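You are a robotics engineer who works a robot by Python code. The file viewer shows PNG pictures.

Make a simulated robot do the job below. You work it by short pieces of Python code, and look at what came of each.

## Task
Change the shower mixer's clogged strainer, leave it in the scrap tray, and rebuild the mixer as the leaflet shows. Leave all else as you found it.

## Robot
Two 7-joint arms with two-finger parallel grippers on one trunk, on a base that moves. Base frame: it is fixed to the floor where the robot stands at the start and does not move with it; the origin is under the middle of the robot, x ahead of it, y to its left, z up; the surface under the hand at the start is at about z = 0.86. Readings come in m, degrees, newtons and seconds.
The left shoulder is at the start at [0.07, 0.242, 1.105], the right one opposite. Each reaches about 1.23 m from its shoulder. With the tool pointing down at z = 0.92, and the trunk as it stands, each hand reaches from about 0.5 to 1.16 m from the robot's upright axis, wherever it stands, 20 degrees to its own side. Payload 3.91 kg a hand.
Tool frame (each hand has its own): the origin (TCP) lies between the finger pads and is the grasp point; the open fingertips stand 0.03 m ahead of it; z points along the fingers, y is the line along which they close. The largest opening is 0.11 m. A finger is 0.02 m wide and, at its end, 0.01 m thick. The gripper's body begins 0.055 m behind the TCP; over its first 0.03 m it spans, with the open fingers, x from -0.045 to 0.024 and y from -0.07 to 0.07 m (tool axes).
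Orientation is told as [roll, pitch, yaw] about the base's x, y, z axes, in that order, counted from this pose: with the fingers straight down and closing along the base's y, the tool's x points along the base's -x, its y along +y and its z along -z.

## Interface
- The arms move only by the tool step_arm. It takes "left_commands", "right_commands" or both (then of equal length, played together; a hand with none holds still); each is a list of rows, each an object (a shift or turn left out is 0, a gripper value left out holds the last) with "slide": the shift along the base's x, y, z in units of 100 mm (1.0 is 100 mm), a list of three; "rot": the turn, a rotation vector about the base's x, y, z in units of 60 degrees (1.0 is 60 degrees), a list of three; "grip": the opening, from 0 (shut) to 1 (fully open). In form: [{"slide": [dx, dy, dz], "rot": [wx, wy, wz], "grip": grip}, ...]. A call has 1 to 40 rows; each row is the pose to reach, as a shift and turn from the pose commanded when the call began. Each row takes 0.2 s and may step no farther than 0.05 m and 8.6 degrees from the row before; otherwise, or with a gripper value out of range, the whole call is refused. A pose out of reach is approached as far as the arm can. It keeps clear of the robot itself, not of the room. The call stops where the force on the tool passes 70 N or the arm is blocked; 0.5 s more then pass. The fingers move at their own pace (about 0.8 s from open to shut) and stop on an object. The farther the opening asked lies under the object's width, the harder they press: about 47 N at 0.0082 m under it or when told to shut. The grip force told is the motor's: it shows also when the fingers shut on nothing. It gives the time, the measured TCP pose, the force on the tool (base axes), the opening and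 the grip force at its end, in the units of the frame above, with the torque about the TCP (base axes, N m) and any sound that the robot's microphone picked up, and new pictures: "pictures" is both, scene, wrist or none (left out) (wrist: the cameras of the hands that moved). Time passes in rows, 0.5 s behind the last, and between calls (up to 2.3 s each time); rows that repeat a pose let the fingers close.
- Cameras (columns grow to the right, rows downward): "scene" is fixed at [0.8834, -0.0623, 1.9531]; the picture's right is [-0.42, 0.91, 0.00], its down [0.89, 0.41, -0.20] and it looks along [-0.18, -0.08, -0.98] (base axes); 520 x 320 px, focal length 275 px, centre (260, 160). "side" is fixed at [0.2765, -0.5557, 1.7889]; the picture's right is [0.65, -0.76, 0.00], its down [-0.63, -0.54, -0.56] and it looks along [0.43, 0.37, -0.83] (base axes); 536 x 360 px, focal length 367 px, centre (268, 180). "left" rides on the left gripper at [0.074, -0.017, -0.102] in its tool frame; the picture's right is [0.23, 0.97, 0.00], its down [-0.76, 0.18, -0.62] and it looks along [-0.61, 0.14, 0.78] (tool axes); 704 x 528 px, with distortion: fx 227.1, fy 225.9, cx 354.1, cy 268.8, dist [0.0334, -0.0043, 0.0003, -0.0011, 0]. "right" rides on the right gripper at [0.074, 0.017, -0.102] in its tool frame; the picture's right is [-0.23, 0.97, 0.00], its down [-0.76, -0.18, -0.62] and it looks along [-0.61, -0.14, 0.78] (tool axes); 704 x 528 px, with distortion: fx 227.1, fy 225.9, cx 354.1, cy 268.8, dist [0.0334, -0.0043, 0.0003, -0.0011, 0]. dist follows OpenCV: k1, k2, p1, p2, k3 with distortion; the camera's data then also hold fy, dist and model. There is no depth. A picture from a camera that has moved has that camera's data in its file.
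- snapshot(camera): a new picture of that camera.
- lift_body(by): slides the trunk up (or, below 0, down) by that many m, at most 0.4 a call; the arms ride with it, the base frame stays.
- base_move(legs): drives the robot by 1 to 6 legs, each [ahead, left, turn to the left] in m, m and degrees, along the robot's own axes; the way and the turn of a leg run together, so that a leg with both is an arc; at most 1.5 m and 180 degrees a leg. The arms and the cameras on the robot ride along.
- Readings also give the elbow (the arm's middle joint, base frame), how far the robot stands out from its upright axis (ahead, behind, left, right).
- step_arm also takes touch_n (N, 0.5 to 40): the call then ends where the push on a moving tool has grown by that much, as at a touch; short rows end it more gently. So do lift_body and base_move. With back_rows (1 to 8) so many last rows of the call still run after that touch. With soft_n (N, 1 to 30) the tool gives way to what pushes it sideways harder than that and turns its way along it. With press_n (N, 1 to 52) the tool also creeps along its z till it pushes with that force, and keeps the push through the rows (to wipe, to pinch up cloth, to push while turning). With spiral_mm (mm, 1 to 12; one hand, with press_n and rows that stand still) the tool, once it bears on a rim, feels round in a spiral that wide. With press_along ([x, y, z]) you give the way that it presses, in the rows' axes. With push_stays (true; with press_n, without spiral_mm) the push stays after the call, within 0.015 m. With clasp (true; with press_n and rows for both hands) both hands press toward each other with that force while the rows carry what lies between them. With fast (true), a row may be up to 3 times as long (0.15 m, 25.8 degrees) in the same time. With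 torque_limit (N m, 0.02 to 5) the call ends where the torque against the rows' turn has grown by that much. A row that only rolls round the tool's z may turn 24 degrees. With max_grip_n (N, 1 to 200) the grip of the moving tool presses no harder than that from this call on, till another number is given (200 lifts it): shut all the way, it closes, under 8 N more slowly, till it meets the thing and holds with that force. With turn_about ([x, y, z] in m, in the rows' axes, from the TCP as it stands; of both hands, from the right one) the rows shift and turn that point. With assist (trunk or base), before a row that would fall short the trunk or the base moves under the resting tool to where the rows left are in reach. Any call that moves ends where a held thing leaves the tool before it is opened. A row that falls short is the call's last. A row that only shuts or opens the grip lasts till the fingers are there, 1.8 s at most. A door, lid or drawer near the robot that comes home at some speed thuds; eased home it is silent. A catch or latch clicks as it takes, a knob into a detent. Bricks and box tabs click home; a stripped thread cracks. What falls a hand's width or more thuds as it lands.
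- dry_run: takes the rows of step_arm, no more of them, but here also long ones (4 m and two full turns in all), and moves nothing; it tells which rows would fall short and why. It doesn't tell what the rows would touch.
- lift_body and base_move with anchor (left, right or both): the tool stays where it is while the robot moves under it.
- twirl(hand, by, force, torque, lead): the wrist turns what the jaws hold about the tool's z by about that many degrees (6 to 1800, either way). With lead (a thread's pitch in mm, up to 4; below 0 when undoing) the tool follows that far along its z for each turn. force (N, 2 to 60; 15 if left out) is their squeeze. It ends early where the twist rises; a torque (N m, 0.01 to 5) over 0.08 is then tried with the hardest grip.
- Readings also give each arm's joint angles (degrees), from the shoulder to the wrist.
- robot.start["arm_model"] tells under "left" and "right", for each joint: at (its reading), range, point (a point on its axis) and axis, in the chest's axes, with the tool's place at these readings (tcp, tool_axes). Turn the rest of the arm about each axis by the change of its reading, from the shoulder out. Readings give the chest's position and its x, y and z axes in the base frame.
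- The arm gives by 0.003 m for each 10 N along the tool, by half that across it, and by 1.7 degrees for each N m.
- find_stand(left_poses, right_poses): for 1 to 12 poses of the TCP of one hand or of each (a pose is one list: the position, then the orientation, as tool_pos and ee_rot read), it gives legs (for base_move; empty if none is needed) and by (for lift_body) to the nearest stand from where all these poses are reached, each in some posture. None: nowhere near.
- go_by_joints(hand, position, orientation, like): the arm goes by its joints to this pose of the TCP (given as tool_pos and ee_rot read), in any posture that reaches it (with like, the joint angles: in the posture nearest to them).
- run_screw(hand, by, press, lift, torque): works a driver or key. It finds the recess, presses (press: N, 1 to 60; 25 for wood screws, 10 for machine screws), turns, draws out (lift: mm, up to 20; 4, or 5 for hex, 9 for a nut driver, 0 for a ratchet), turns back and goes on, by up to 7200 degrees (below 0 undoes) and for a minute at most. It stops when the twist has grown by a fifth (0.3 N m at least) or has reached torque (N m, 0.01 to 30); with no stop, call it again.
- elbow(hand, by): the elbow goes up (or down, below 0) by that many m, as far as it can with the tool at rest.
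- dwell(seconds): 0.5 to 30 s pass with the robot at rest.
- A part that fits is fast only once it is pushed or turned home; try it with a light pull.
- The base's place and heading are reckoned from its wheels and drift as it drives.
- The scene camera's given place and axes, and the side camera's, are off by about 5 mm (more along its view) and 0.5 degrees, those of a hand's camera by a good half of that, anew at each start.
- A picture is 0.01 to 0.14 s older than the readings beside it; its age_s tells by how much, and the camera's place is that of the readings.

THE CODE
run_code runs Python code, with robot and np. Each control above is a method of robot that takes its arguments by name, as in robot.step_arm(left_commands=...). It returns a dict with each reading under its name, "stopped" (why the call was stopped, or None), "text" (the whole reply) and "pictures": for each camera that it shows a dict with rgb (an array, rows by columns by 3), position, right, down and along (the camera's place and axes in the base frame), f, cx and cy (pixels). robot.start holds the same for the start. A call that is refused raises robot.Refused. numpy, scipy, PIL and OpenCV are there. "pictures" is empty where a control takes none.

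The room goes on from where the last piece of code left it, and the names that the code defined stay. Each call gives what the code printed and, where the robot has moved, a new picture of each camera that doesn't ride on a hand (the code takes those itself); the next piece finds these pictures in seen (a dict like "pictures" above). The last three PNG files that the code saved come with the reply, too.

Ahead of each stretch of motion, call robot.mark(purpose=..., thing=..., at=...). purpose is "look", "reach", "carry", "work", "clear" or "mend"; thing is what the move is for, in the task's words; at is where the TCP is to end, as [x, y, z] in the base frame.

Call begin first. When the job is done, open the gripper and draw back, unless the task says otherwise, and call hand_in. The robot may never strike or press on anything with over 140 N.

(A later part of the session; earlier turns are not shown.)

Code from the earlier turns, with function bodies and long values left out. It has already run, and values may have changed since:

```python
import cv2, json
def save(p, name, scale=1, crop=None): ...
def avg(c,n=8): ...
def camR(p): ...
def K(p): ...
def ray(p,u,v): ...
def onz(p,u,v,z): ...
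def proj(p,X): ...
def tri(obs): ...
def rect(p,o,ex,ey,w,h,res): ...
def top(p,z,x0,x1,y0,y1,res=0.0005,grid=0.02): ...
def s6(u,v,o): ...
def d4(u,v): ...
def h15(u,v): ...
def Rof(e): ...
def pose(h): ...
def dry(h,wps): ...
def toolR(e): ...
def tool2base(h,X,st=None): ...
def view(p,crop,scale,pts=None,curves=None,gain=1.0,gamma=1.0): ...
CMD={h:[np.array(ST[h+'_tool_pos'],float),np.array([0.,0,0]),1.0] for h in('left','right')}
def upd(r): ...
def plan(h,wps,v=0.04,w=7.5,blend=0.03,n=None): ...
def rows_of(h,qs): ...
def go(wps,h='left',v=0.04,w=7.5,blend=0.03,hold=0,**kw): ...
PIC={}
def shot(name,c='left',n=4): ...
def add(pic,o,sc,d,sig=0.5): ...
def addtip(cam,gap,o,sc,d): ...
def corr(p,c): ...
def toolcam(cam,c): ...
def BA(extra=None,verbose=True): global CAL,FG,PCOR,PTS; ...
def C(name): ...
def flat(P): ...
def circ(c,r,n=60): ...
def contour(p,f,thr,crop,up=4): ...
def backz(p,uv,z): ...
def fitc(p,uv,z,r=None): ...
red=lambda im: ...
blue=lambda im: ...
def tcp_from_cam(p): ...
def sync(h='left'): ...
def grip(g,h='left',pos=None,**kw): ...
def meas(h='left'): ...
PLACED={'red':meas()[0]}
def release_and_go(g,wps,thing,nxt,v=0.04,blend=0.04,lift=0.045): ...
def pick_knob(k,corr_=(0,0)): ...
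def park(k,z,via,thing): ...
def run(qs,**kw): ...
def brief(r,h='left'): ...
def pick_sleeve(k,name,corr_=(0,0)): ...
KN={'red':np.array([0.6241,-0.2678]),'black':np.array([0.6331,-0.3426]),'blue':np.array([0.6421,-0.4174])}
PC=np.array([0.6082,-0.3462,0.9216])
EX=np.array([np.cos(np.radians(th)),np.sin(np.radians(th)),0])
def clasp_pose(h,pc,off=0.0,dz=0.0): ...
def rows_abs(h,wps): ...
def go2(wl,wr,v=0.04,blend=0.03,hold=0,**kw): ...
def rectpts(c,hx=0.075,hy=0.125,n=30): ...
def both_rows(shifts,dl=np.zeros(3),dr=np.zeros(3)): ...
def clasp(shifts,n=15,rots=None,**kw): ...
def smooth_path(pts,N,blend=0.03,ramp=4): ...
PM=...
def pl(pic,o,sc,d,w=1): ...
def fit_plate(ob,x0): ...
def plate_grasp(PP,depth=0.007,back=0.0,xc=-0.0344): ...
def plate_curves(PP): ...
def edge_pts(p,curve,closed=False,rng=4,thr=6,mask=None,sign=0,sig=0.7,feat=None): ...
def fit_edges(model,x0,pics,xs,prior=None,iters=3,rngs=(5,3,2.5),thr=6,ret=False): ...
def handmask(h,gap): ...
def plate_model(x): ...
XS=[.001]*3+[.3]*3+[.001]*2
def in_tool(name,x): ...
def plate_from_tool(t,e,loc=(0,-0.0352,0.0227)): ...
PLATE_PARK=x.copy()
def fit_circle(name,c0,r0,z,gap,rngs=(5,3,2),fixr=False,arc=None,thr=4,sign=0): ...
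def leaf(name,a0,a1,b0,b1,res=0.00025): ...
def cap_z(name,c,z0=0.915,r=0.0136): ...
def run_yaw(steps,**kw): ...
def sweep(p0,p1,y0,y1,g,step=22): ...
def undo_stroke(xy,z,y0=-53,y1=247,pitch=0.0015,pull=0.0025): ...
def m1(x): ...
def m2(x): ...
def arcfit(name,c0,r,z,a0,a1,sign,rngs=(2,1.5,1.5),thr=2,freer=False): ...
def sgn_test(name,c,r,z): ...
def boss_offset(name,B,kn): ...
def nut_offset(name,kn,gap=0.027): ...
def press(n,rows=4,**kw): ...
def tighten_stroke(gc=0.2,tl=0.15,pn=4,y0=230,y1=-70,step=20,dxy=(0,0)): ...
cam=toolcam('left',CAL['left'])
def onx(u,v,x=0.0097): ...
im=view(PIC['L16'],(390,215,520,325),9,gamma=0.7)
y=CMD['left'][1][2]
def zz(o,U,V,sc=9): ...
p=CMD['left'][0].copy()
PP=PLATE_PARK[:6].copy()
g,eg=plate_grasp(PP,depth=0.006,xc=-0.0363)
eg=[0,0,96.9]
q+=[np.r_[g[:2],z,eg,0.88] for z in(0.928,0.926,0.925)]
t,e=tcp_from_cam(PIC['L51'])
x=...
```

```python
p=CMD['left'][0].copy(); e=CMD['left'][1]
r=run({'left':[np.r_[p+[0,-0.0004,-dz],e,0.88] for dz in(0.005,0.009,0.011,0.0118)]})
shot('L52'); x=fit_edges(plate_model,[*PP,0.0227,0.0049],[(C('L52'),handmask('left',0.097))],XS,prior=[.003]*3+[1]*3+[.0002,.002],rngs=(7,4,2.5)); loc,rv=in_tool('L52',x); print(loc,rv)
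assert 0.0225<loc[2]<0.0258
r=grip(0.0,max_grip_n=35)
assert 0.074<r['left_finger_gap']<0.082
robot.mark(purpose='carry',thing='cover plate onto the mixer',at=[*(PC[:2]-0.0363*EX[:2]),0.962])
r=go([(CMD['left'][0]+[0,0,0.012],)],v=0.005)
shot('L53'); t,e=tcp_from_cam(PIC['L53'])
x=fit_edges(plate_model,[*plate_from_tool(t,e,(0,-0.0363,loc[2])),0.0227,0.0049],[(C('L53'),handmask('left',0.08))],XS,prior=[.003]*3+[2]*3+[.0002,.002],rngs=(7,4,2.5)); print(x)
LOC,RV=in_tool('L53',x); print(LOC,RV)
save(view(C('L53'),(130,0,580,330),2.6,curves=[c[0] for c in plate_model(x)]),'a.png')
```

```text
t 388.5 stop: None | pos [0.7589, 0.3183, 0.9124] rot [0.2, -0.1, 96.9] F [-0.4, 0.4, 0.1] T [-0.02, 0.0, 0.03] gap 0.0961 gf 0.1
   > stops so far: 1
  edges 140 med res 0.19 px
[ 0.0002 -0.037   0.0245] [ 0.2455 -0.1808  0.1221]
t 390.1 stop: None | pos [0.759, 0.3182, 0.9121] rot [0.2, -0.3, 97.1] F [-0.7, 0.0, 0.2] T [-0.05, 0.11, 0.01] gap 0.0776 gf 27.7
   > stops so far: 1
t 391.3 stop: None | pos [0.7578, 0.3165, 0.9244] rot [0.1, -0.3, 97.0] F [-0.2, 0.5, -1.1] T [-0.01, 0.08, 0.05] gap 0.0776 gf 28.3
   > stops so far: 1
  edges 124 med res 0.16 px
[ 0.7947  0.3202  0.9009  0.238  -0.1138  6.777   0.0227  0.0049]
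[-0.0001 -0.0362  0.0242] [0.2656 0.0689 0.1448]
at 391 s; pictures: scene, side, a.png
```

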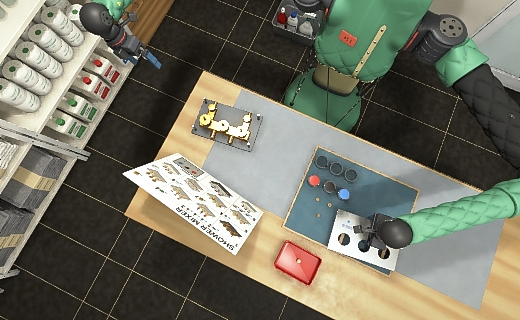

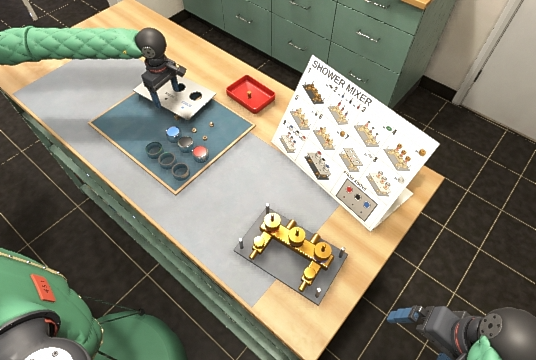

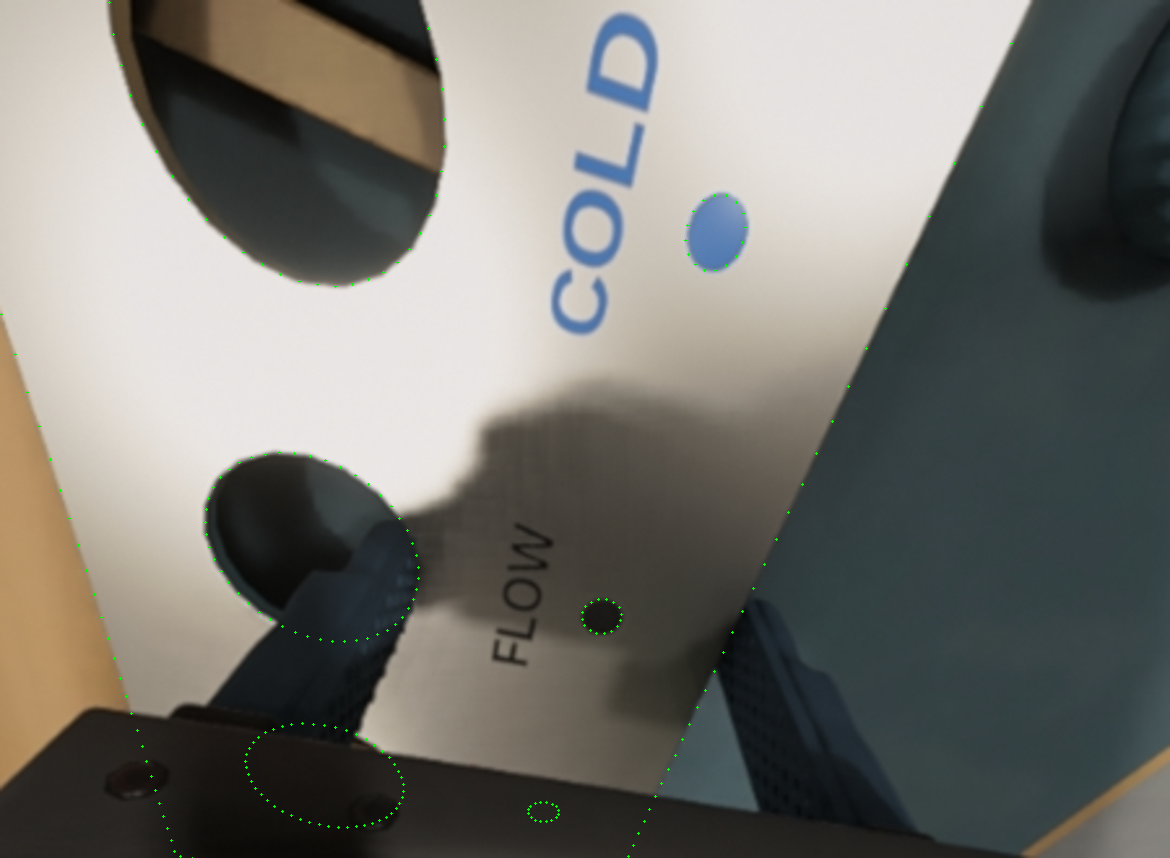

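```python
def plate_outer(x):
    m=plate_model(np.r_[x[:3],0,0,x[3],0.0227,0.0049]); return m[:4]+m[7:]
res=[]
for n,gp in(('L1',0.077),('L2',0.066),('L6',0.066),('L7',0.066),('L8',0.068),('L10',0.068),('L11',0.068),('L13',0.082)):
    x=fit_edges(plate_outer,[*PC[:2],0.9246,6.9],[(corr(PIC[n],CAL['left']),handmask('left',gp))],[.001]*3+[.3],prior=[.003,.003,.001,1],rngs=(4,3,2)); res.append(x)
res=np.array(res); print(res, res.mean(0))
TM=PC[:2]-0.0362*EX[:2]
p=CMD['left'][0].copy(); ey_=[-0.1,0.2,97.0]
q=plan('left',[([*p[:2],0.985],),([0.66,0.0,1.02],ey_),([*TM,1.025],),([*TM,0.992],)],0.032,8,0.03)
q+=[np.r_[TM,z,ey_,0] for z in(0.987,0.984,0.982)]
r=run({'left':q})
print(meas(),TM)
shot('L54',n=8);shot('R54','right',8);PCOR['R54']=PCOR['R18']
save(view(C('L54'),(100,0,600,330),2.4),'a.png')
save(view(C('R54'),(430,20,704,260),4),'b.png')
```

```text
edges 100 med res 0.26 px
  edges 80 med res 0.26 px
  edges 80 med res 0.29 px
  edges 83 med res 0.23 px
  edges 85 med res 0.22 px
  edges 59 med res 0.25 px
  edges 65 med res 0.19 px
  edges 76 med res 0.22 px
[[ 0.6089 -0.3448  0.9239  6.9112]
 [ 0.6078 -0.3447  0.9226  6.9138]
 [ 0.6085 -0.3453  0.9235  6.8967]
 [ 0.6073 -0.3453  0.9229  6.9511]
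 [ 0.6085 -0.346   0.9252  7.0911]
 [ 0.6076 -0.3456  0.923   6.7682]
 [ 0.6091 -0.3452  0.9237  6.8938]
 [ 0.6091 -0.3465  0.9238  7.0272]] [ 0.6084 -0.3454  0.9236  6.9316]
t 397.4 stop: None | pos [0.5726, -0.3482, 0.9813] rot [0.1, 0.0, 97.1] F [0.6, -0.8, -2.3] T [0.01, 0.02, -0.02] gap 0.0776 gf 27.5
   > stops so far: 1
(array([ 0.5721, -0.3487,  0.9812]), array([ 0.081 , -0.0679, 96.9808])) [ 0.5723 -0.3505]
at 397 s; pictures: scene, side, a.png, b.png
```

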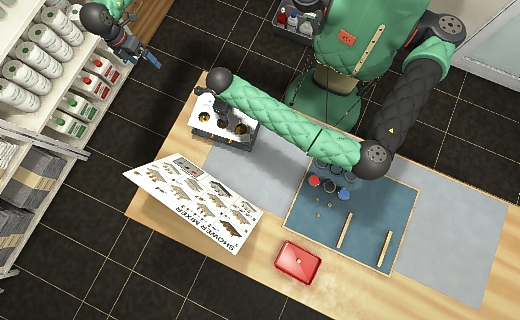

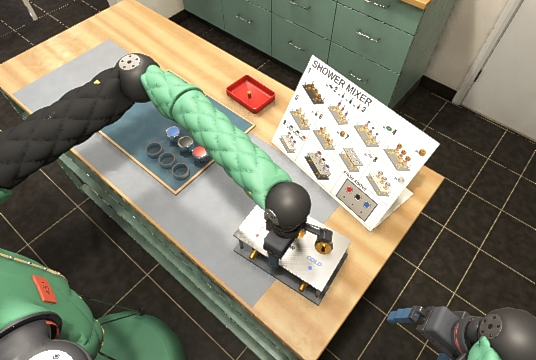

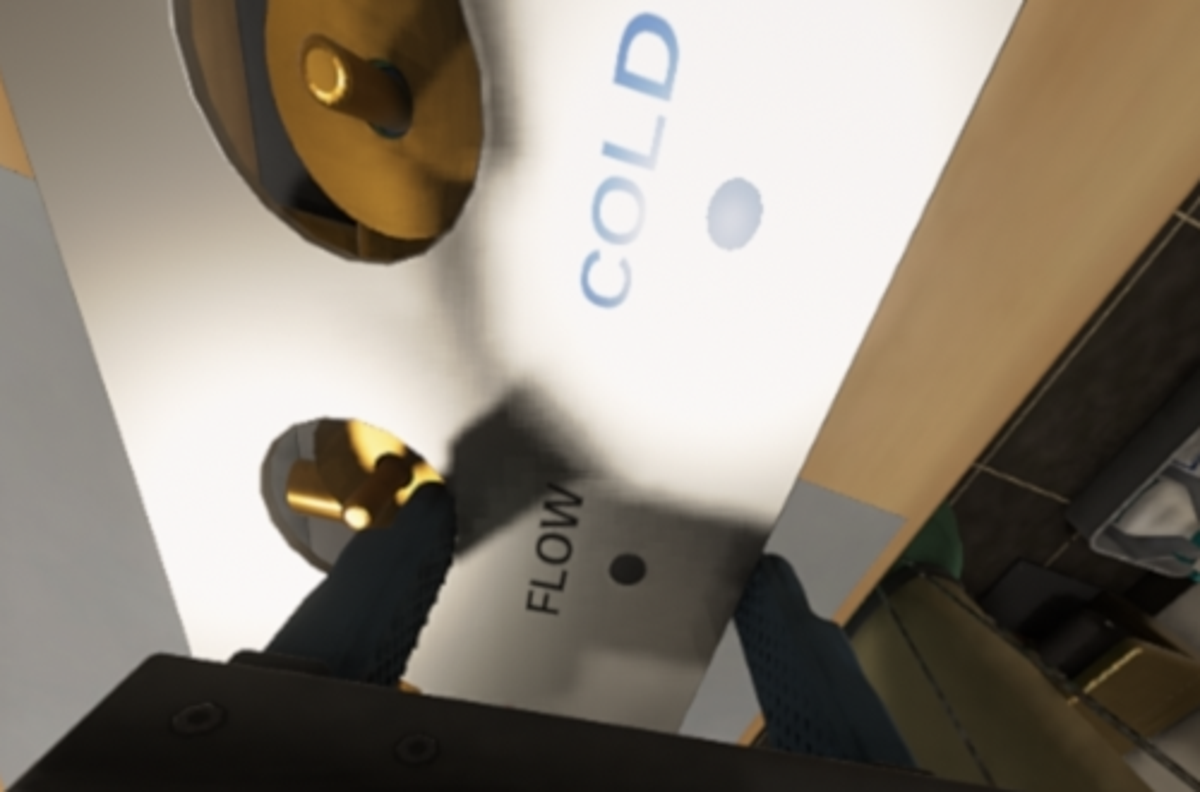

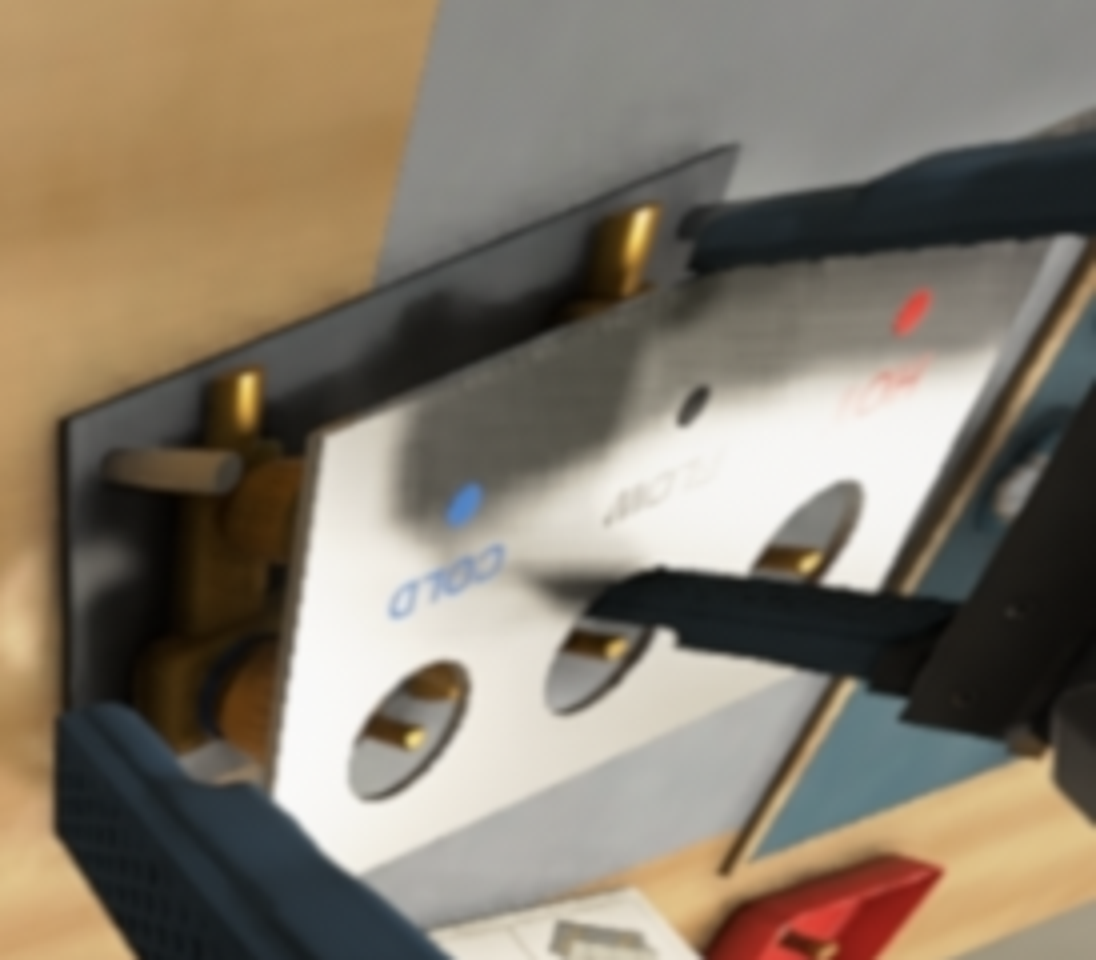

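```python
def plate_vs_mixer(name,stem_px=None):
    t,e=tcp_from_cam(PIC[name]); dz=t[2]-meas()[0][2]; cam=C(name)
    x=fit_edges(plate_model,[*plate_from_tool(t,e,LOC),0.0227,0.0049],[(cam,handmask('left',0.08))],XS,prior=[.002]*3+[1]*3+[.0002,.002],rngs=(5,3,2))
    print('plate',x[:6],'in tool',in_tool(name,x))
    Rm=Rof(x[3:6]).as_matrix(); H={k:x[:3]+Rm@np.array(PM[k]) for k in('hr','hk','hb')}
    hole=proj(cam,circ(H['hb'],0.0222,60)).astype(np.float32)
    mk=lambda uv: cv2.pointPolygonTest(hole,(float(uv[0]),float(uv[1])),True)>4.5
    xn=fit_edges(lambda y:[(circ([y[0],y[1],0.9305+dz],0.0213,120),True,0)],KN['blue'],[(cam,mk)],[.001]*2,prior=[.01,.01],rngs=(4,3,2),thr=3)
    print('cold nut',xn,'nut-hole',xn-H['hb'][:2])
    cv=[c[0] for c in plate_model(x)]+[circ([*xn,0.9305+dz],0.0213,90)]
    out={}
    for k,hk in(('black','hk'),('blue','hb')):
        xs=fit_edges(lambda y:[(circ([y[0],y[1],0.9608+dz],0.0027,24),True,0)],KN[k]+(xn-KN['blue']),[(cam,None)],[.001]*2,prior=[.01,.01],rngs=(3,2,1.5),thr=3)
        print('stem',k,xs,'stem-hole',xs-H[hk][:2]); cv.append(circ([*xs,0.9608+dz],0.0027,24)); out[k]=xs-H[hk][:2]
    save(view(cam,(150,0,400,260),4.5,curves=cv,gamma=0.8),'a.png')
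    return x,xn-H['hb'][:2],out
x,dn,ds=plate_vs_mixer('L54')
```

```text
edges 128 med res 0.20 px
plate [ 0.6075 -0.3446  0.9568  0.2207 -0.2647  6.8232] in tool (array([-0.0001, -0.0363,  0.0242]), array([ 0.3461, -0.1526,  0.1569]))
  edges 42 med res 0.12 px
cold nut [ 0.642 -0.417] nut-hole [ 0.0007 -0.0009]
  edges 26 med res 0.21 px
stem black [ 0.6325 -0.3425] stem-hole [ 0.0002 -0.0008]
  edges 26 med res 0.23 px
stem blue [ 0.6415 -0.4167] stem-hole [ 0.0003 -0.0006]
at 397 s; pictures: a.png
```

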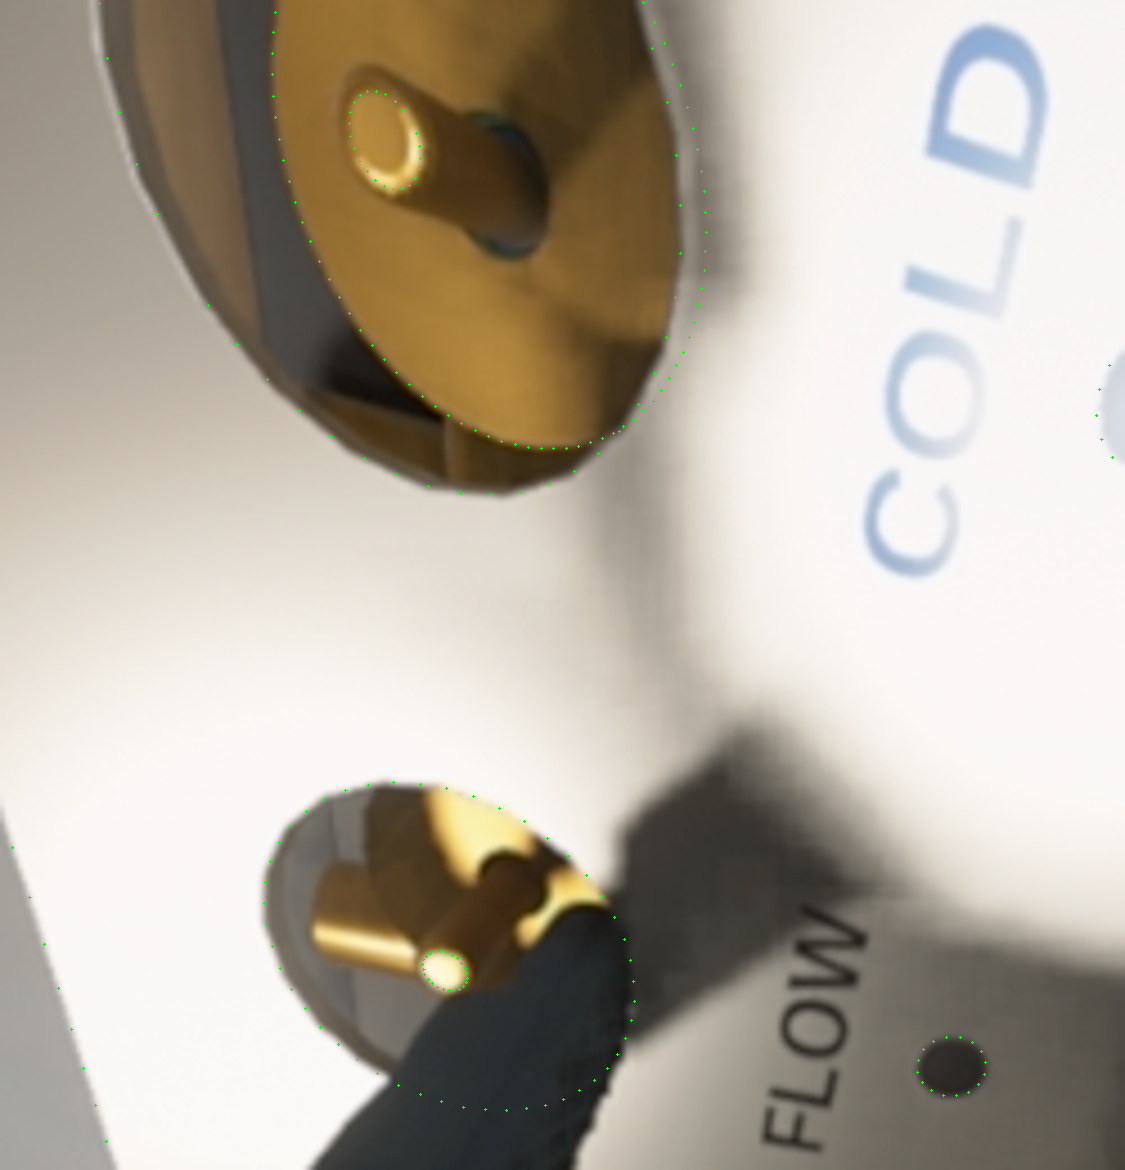

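```python
p=CMD['left'][0]+[0.0003,-0.0006,0]; e=CMD['left'][1]+[0,0,0.1]
r=run({'left':[np.r_[p+[0,0,-dz],e,0] for dz in(0.004,0.008,0.012,0.015,0.017,0.0185,0.0195)]},touch_n=3)
print(meas())
shot('L55',n=8)
x,dn,ds=plate_vs_mixer('L55')
shot('R55','right',8);PCOR['R55']=PCOR['R18']
save(view(C('R55'),(460,100,680,240),5),'b.png')
```

```text
t 399.1 stop: None | pos [0.5726, -0.3481, 0.9631] rot [0.0, 0.0, 97.1] F [1.1, 0.0, -1.9] T [-0.03, 0.08, 0.0] gap 0.0776 gf 27.8
   > stops so far: 1
(array([ 0.5722, -0.3487,  0.9629]), array([ 0.0038, -0.0383, 96.9959]))
  edges 129 med res 0.21 px
plate [ 0.6077 -0.3449  0.9385  0.1915 -0.3478  6.8229] in tool (array([-0.    , -0.0363,  0.0242]), array([ 0.3519, -0.1526,  0.1722]))
  edges 36 med res 0.12 px
cold nut [ 0.6415 -0.4163] nut-hole [0.0001 0.    ]
  edges 18 med res 0.16 px
stem black [ 0.6319 -0.3418] stem-hole [-0.0006  0.0001]
  edges 24 med res 0.32 px
stem blue [ 0.641  -0.4161] stem-hole [-0.0004  0.0003]
at 399 s; pictures: scene, side, a.png, b.png
```

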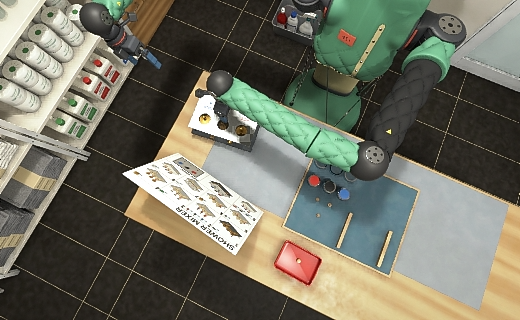

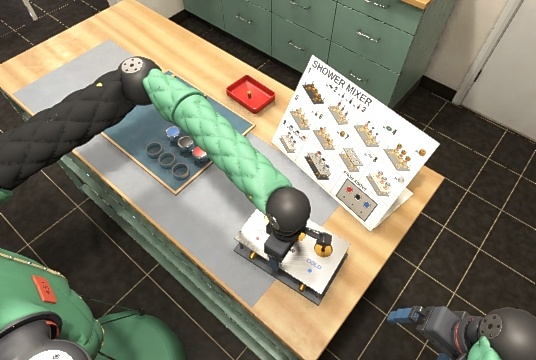

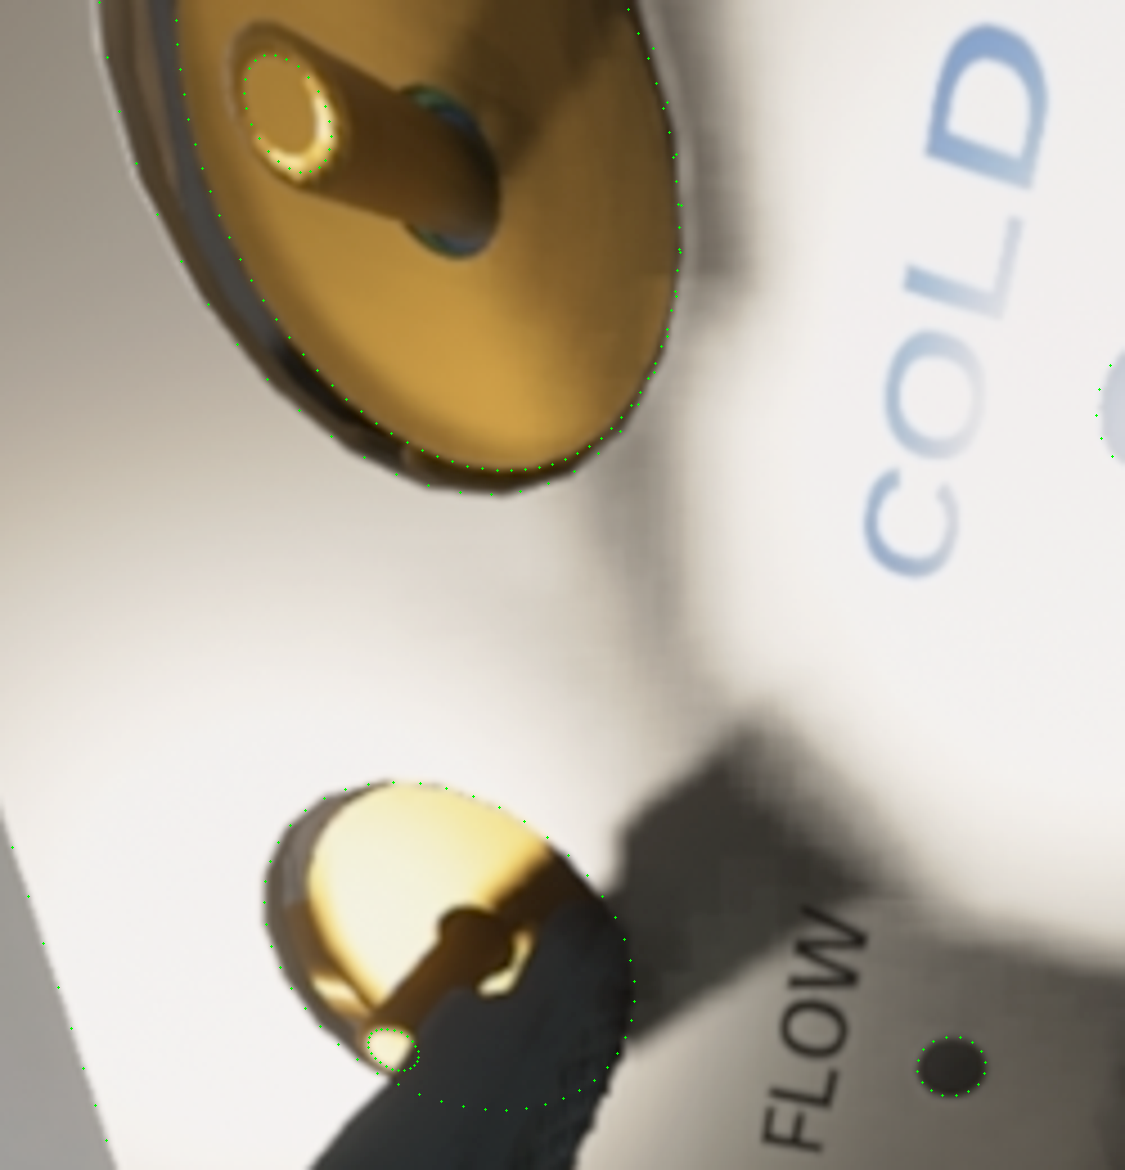

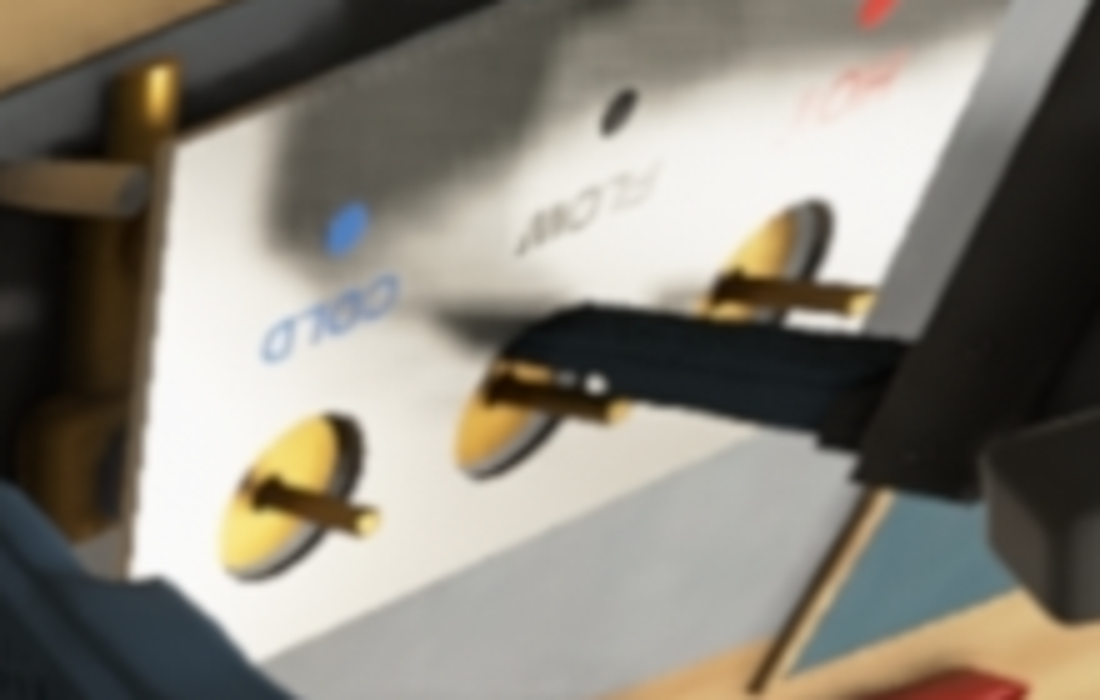

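```python
robot.mark(purpose='clear',thing='cover plate',at=CMD['left'][0].tolist())
r=grip(0.75)
shot('L56',n=8); t,e=tcp_from_cam(PIC['L56'])
x=fit_edges(plate_model,[*PC[:2],0.9246,0,0,6.9,0.0227,0.0049],[(C('L56'),handmask('left',0.083))],XS,prior=[.004]*3+[2]*3+[.0002,.002],rngs=(8,4,2)); print(x)
save(view(C('L56'),(100,0,600,330),2.4,curves=[c[0] for c in plate_model(x)]),'a.png')
shot('R56','right',8);PCOR['R56']=PCOR['R18']
save(view(C('R56'),(430,40,704,280),4),'b.png')
```

```text
t 399.9 stop: None | pos [0.5727, -0.3484, 0.9627] rot [0.1, -0.1, 97.5] F [-1.2, -1.3, 0.7] T [0.01, -0.07, -0.01] gap 0.0824 gf 0.1
   > stops so far: 1
  edges 129 med res 0.20 px
[ 0.6082 -0.3468  0.9237  0.4284 -0.1942  7.34    0.0228  0.0048]
at 400 s; pictures: scene, side, a.png, b.png
```

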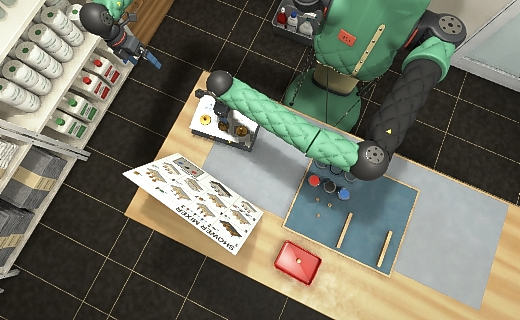

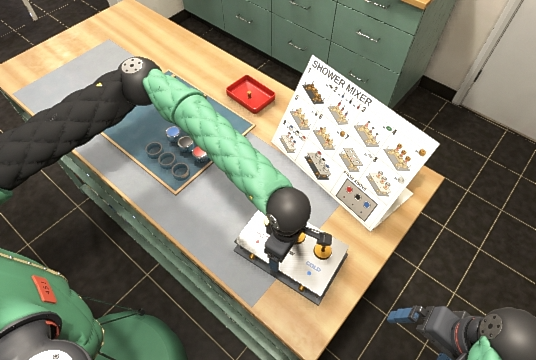

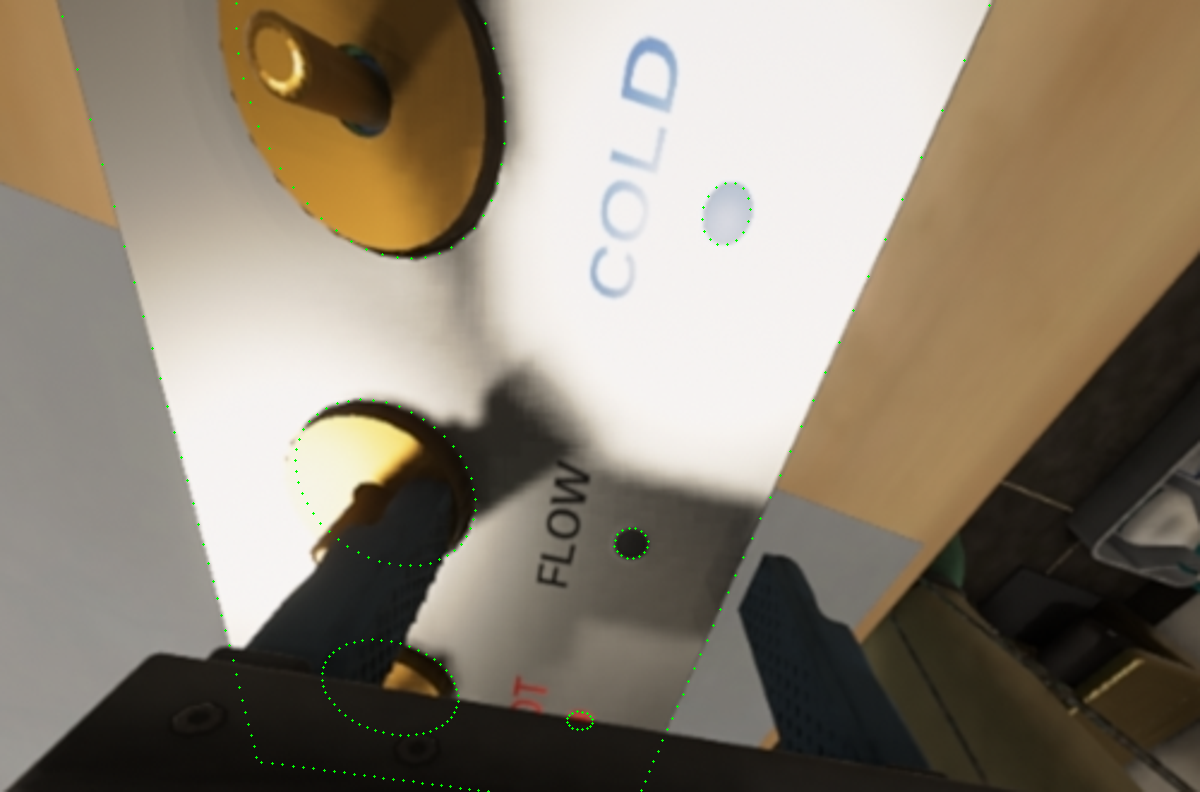

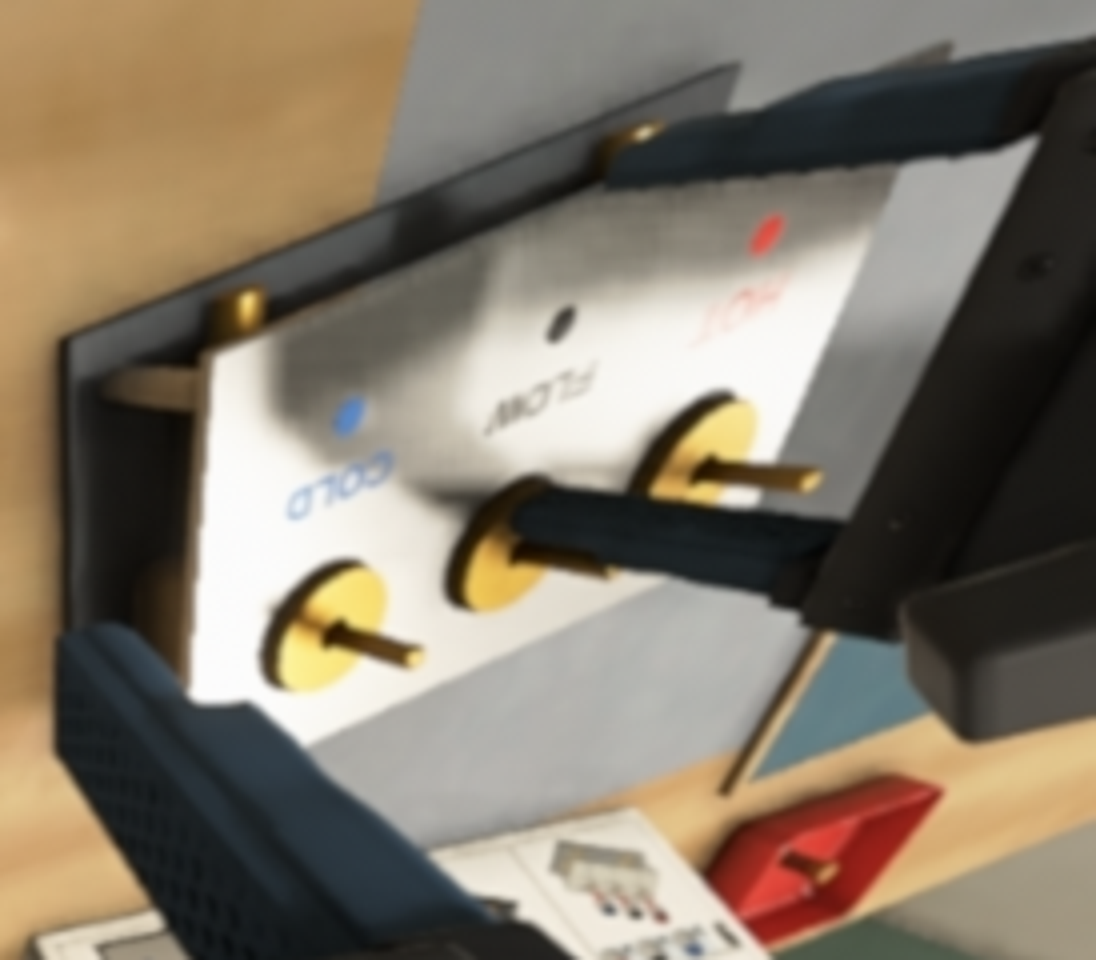

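```python
print(CMD, PLACED, KN)
print(list(PIC.keys()))
print(meas())
```

```text
{'left': [array([ 0.5726, -0.3511,  0.9625]), array([-0.1,  0.2, 97.1]), 0.75], 'right': [array([ 0.57, -0.68,  1.06]), array([20.,  0.,  5.]), 1.0]} {'red': array([0.6735, 0.0647, 0.9058]), 'black': array([0.671 , 0.1297, 0.9053]), 'blue': array([0.6725, 0.1888, 0.9055]), 's_red': array([0.5898, 0.0642, 0.9023]), 's_black': array([0.5908, 0.1259, 0.9039]), 's_blue': array([0.5913, 0.1896, 0.9025]), 'plate': array([0.7599, 0.3177, 0.9113]), 'c_hot': array([0.7432, 0.0574, 0.9051]), 'c_cold': array([0.8108, 0.0608, 0.9041])} {'red': array([ 0.6241, -0.2678]), 'black': array([ 0.6331, -0.3426]), 'blue': array([ 0.6421, -0.4174])}
['scene0', 'side0', 'left0', 'right0', 'L1', 'R1', 'S1', 'D1', 'L2', 'L3', 'L4', 'R4', 'L5', 'L6', 'G_black', 'P_black', 'L7', 'G_blue', 'P_blue', 'L8', 'G_s_red', 'L9', 'R9', 'P_s_red', 'L10', 'G_s_black', 'P_s_black', 'L11', 'R11', 'G_s_blue', 'P_s_blue', 'R12', 'S12', 'D12', 'L13', 'R13', 'L14', 'R14', 'L15', 'R15', 'L16', 'R16', 'D16', 'S16', 'D17', 'S17', 'L18', 'R18', 'D18', 'S18', 'L19', 'L20', 'L21', 'R21', 'D21', 'S21', 'L22', 'L23', 'G_c_hot', 'L24', 'R24', 'L25', 'L26', 'R26', 'R27', 'L27', 'L28', 'R28', 'D28', 'P_c_hot', 'R29', 'D29', 'L30', 'L31', 'R31', 'L32', 'R32', 'L33', 'R34', 'P_c_cold', 'R35', 'D35', 'L36', 'G_old', 'RG_old', 'L37', 'R37', 'L38', 'L39', 'G_new', 'L40', 'R40', 'L41', 'R41', 'L42', 'L43', 'R43', 'G2_c_cold', 'L44', 'R44', 'R45', 'L45', 'L46', 'L47', 'R47', 'L48', 'R48', 'G2_c_hot', 'L49', 'L50', 'L51', 'R51', 'L52', 'L53', 'L54', 'R54', 'L55', 'R55', 'L56', 'R56']
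(array([ 0.5732, -0.3498,  0.9625]), array([ 0.0177, -0.0269, 97.4449]))
at 400 s; pictures: none, as the robot has not moved
```

```python
for k in ['L8','G_s_red','P_s_red','L10','G_s_black','P_s_black','L11','G_s_blue','P_s_blue','L2','L3','G_black','P_black','G_blue','P_blue']:
    print(k, tcp_from_cam(PIC[k]), PIC[k]['st'].get('left_finger_gap'))
ims=[view(PIC[k],(230,130,490,390),2) for k in ['G_s_red','G_s_black','G_s_blue','P_s_red','P_s_black','P_s_blue']]
save(np.vstack([np.hstack(ims[:3]),np.hstack(ims[3:])]),'a.png')
shot('S57','scene'); shot('D57','side')
save(PIC['S57'],'b.png',2.5); save(PIC['D57'],'c.png',2.5)
```

```text
L8 (array([ 0.6233, -0.2669,  0.9618]), array([ 0.1393, -0.0029, 97.1518])) 0.0682
G_s_red (array([ 0.6226, -0.2687,  0.9603]), array([ 0.2978, -0.2144, 97.0673])) 0.0507
P_s_red (array([0.59  , 0.0637, 0.9028]), array([ 0.1138, -0.0909, 97.0733])) 0.0507
L10 (array([ 0.6326, -0.3441,  0.9601]), array([ 0.2398, -0.1433, 97.0327])) 0.0688
G_s_black (array([ 0.634 , -0.3436,  0.9619]), array([ 0.3603, -0.0068, 96.9821])) 0.0506
P_s_black (array([0.5902, 0.1261, 0.9041]), array([ 0.1704, -0.1538, 96.9766])) 0.0506
L11 (array([ 0.6426, -0.4209,  0.9601]), array([ 0.2444, -0.2008, 96.9049])) 0.0676
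G_s_blue (array([ 0.6426, -0.4177,  0.9596]), array([ 0.2058, -0.2228, 96.985 ])) 0.0505
P_s_blue (array([0.591 , 0.1891, 0.9027]), array([ 0.1508, -0.1067, 96.9908])) 0.0505
L2 (array([ 0.6225, -0.2665,  0.9852]), array([ 0.0477, -0.0571, 97.2907])) 0.0662
L3 (array([ 0.624 , -0.2695,  0.9866]), array([ 0.084 , -0.1947, 97.2438])) 0.0466
G_black (array([ 0.6329, -0.3422,  0.9865]), array([ 0.1808, -0.0614, 97.0986])) 0.0463
P_black (array([0.6714, 0.1289, 0.9059]), array([ 0.2385,  0.0254, 97.1716])) 0.0463
G_blue (array([ 0.6422, -0.4184,  0.9855]), array([ 0.24  ,  0.1618, 97.1698])) 0.0461
P_blue (array([0.6719, 0.1882, 0.9054]), array([ 0.1593, -0.0072, 97.1031])) 0.046
at 400 s; pictures: a.png, b.png, c.png
```

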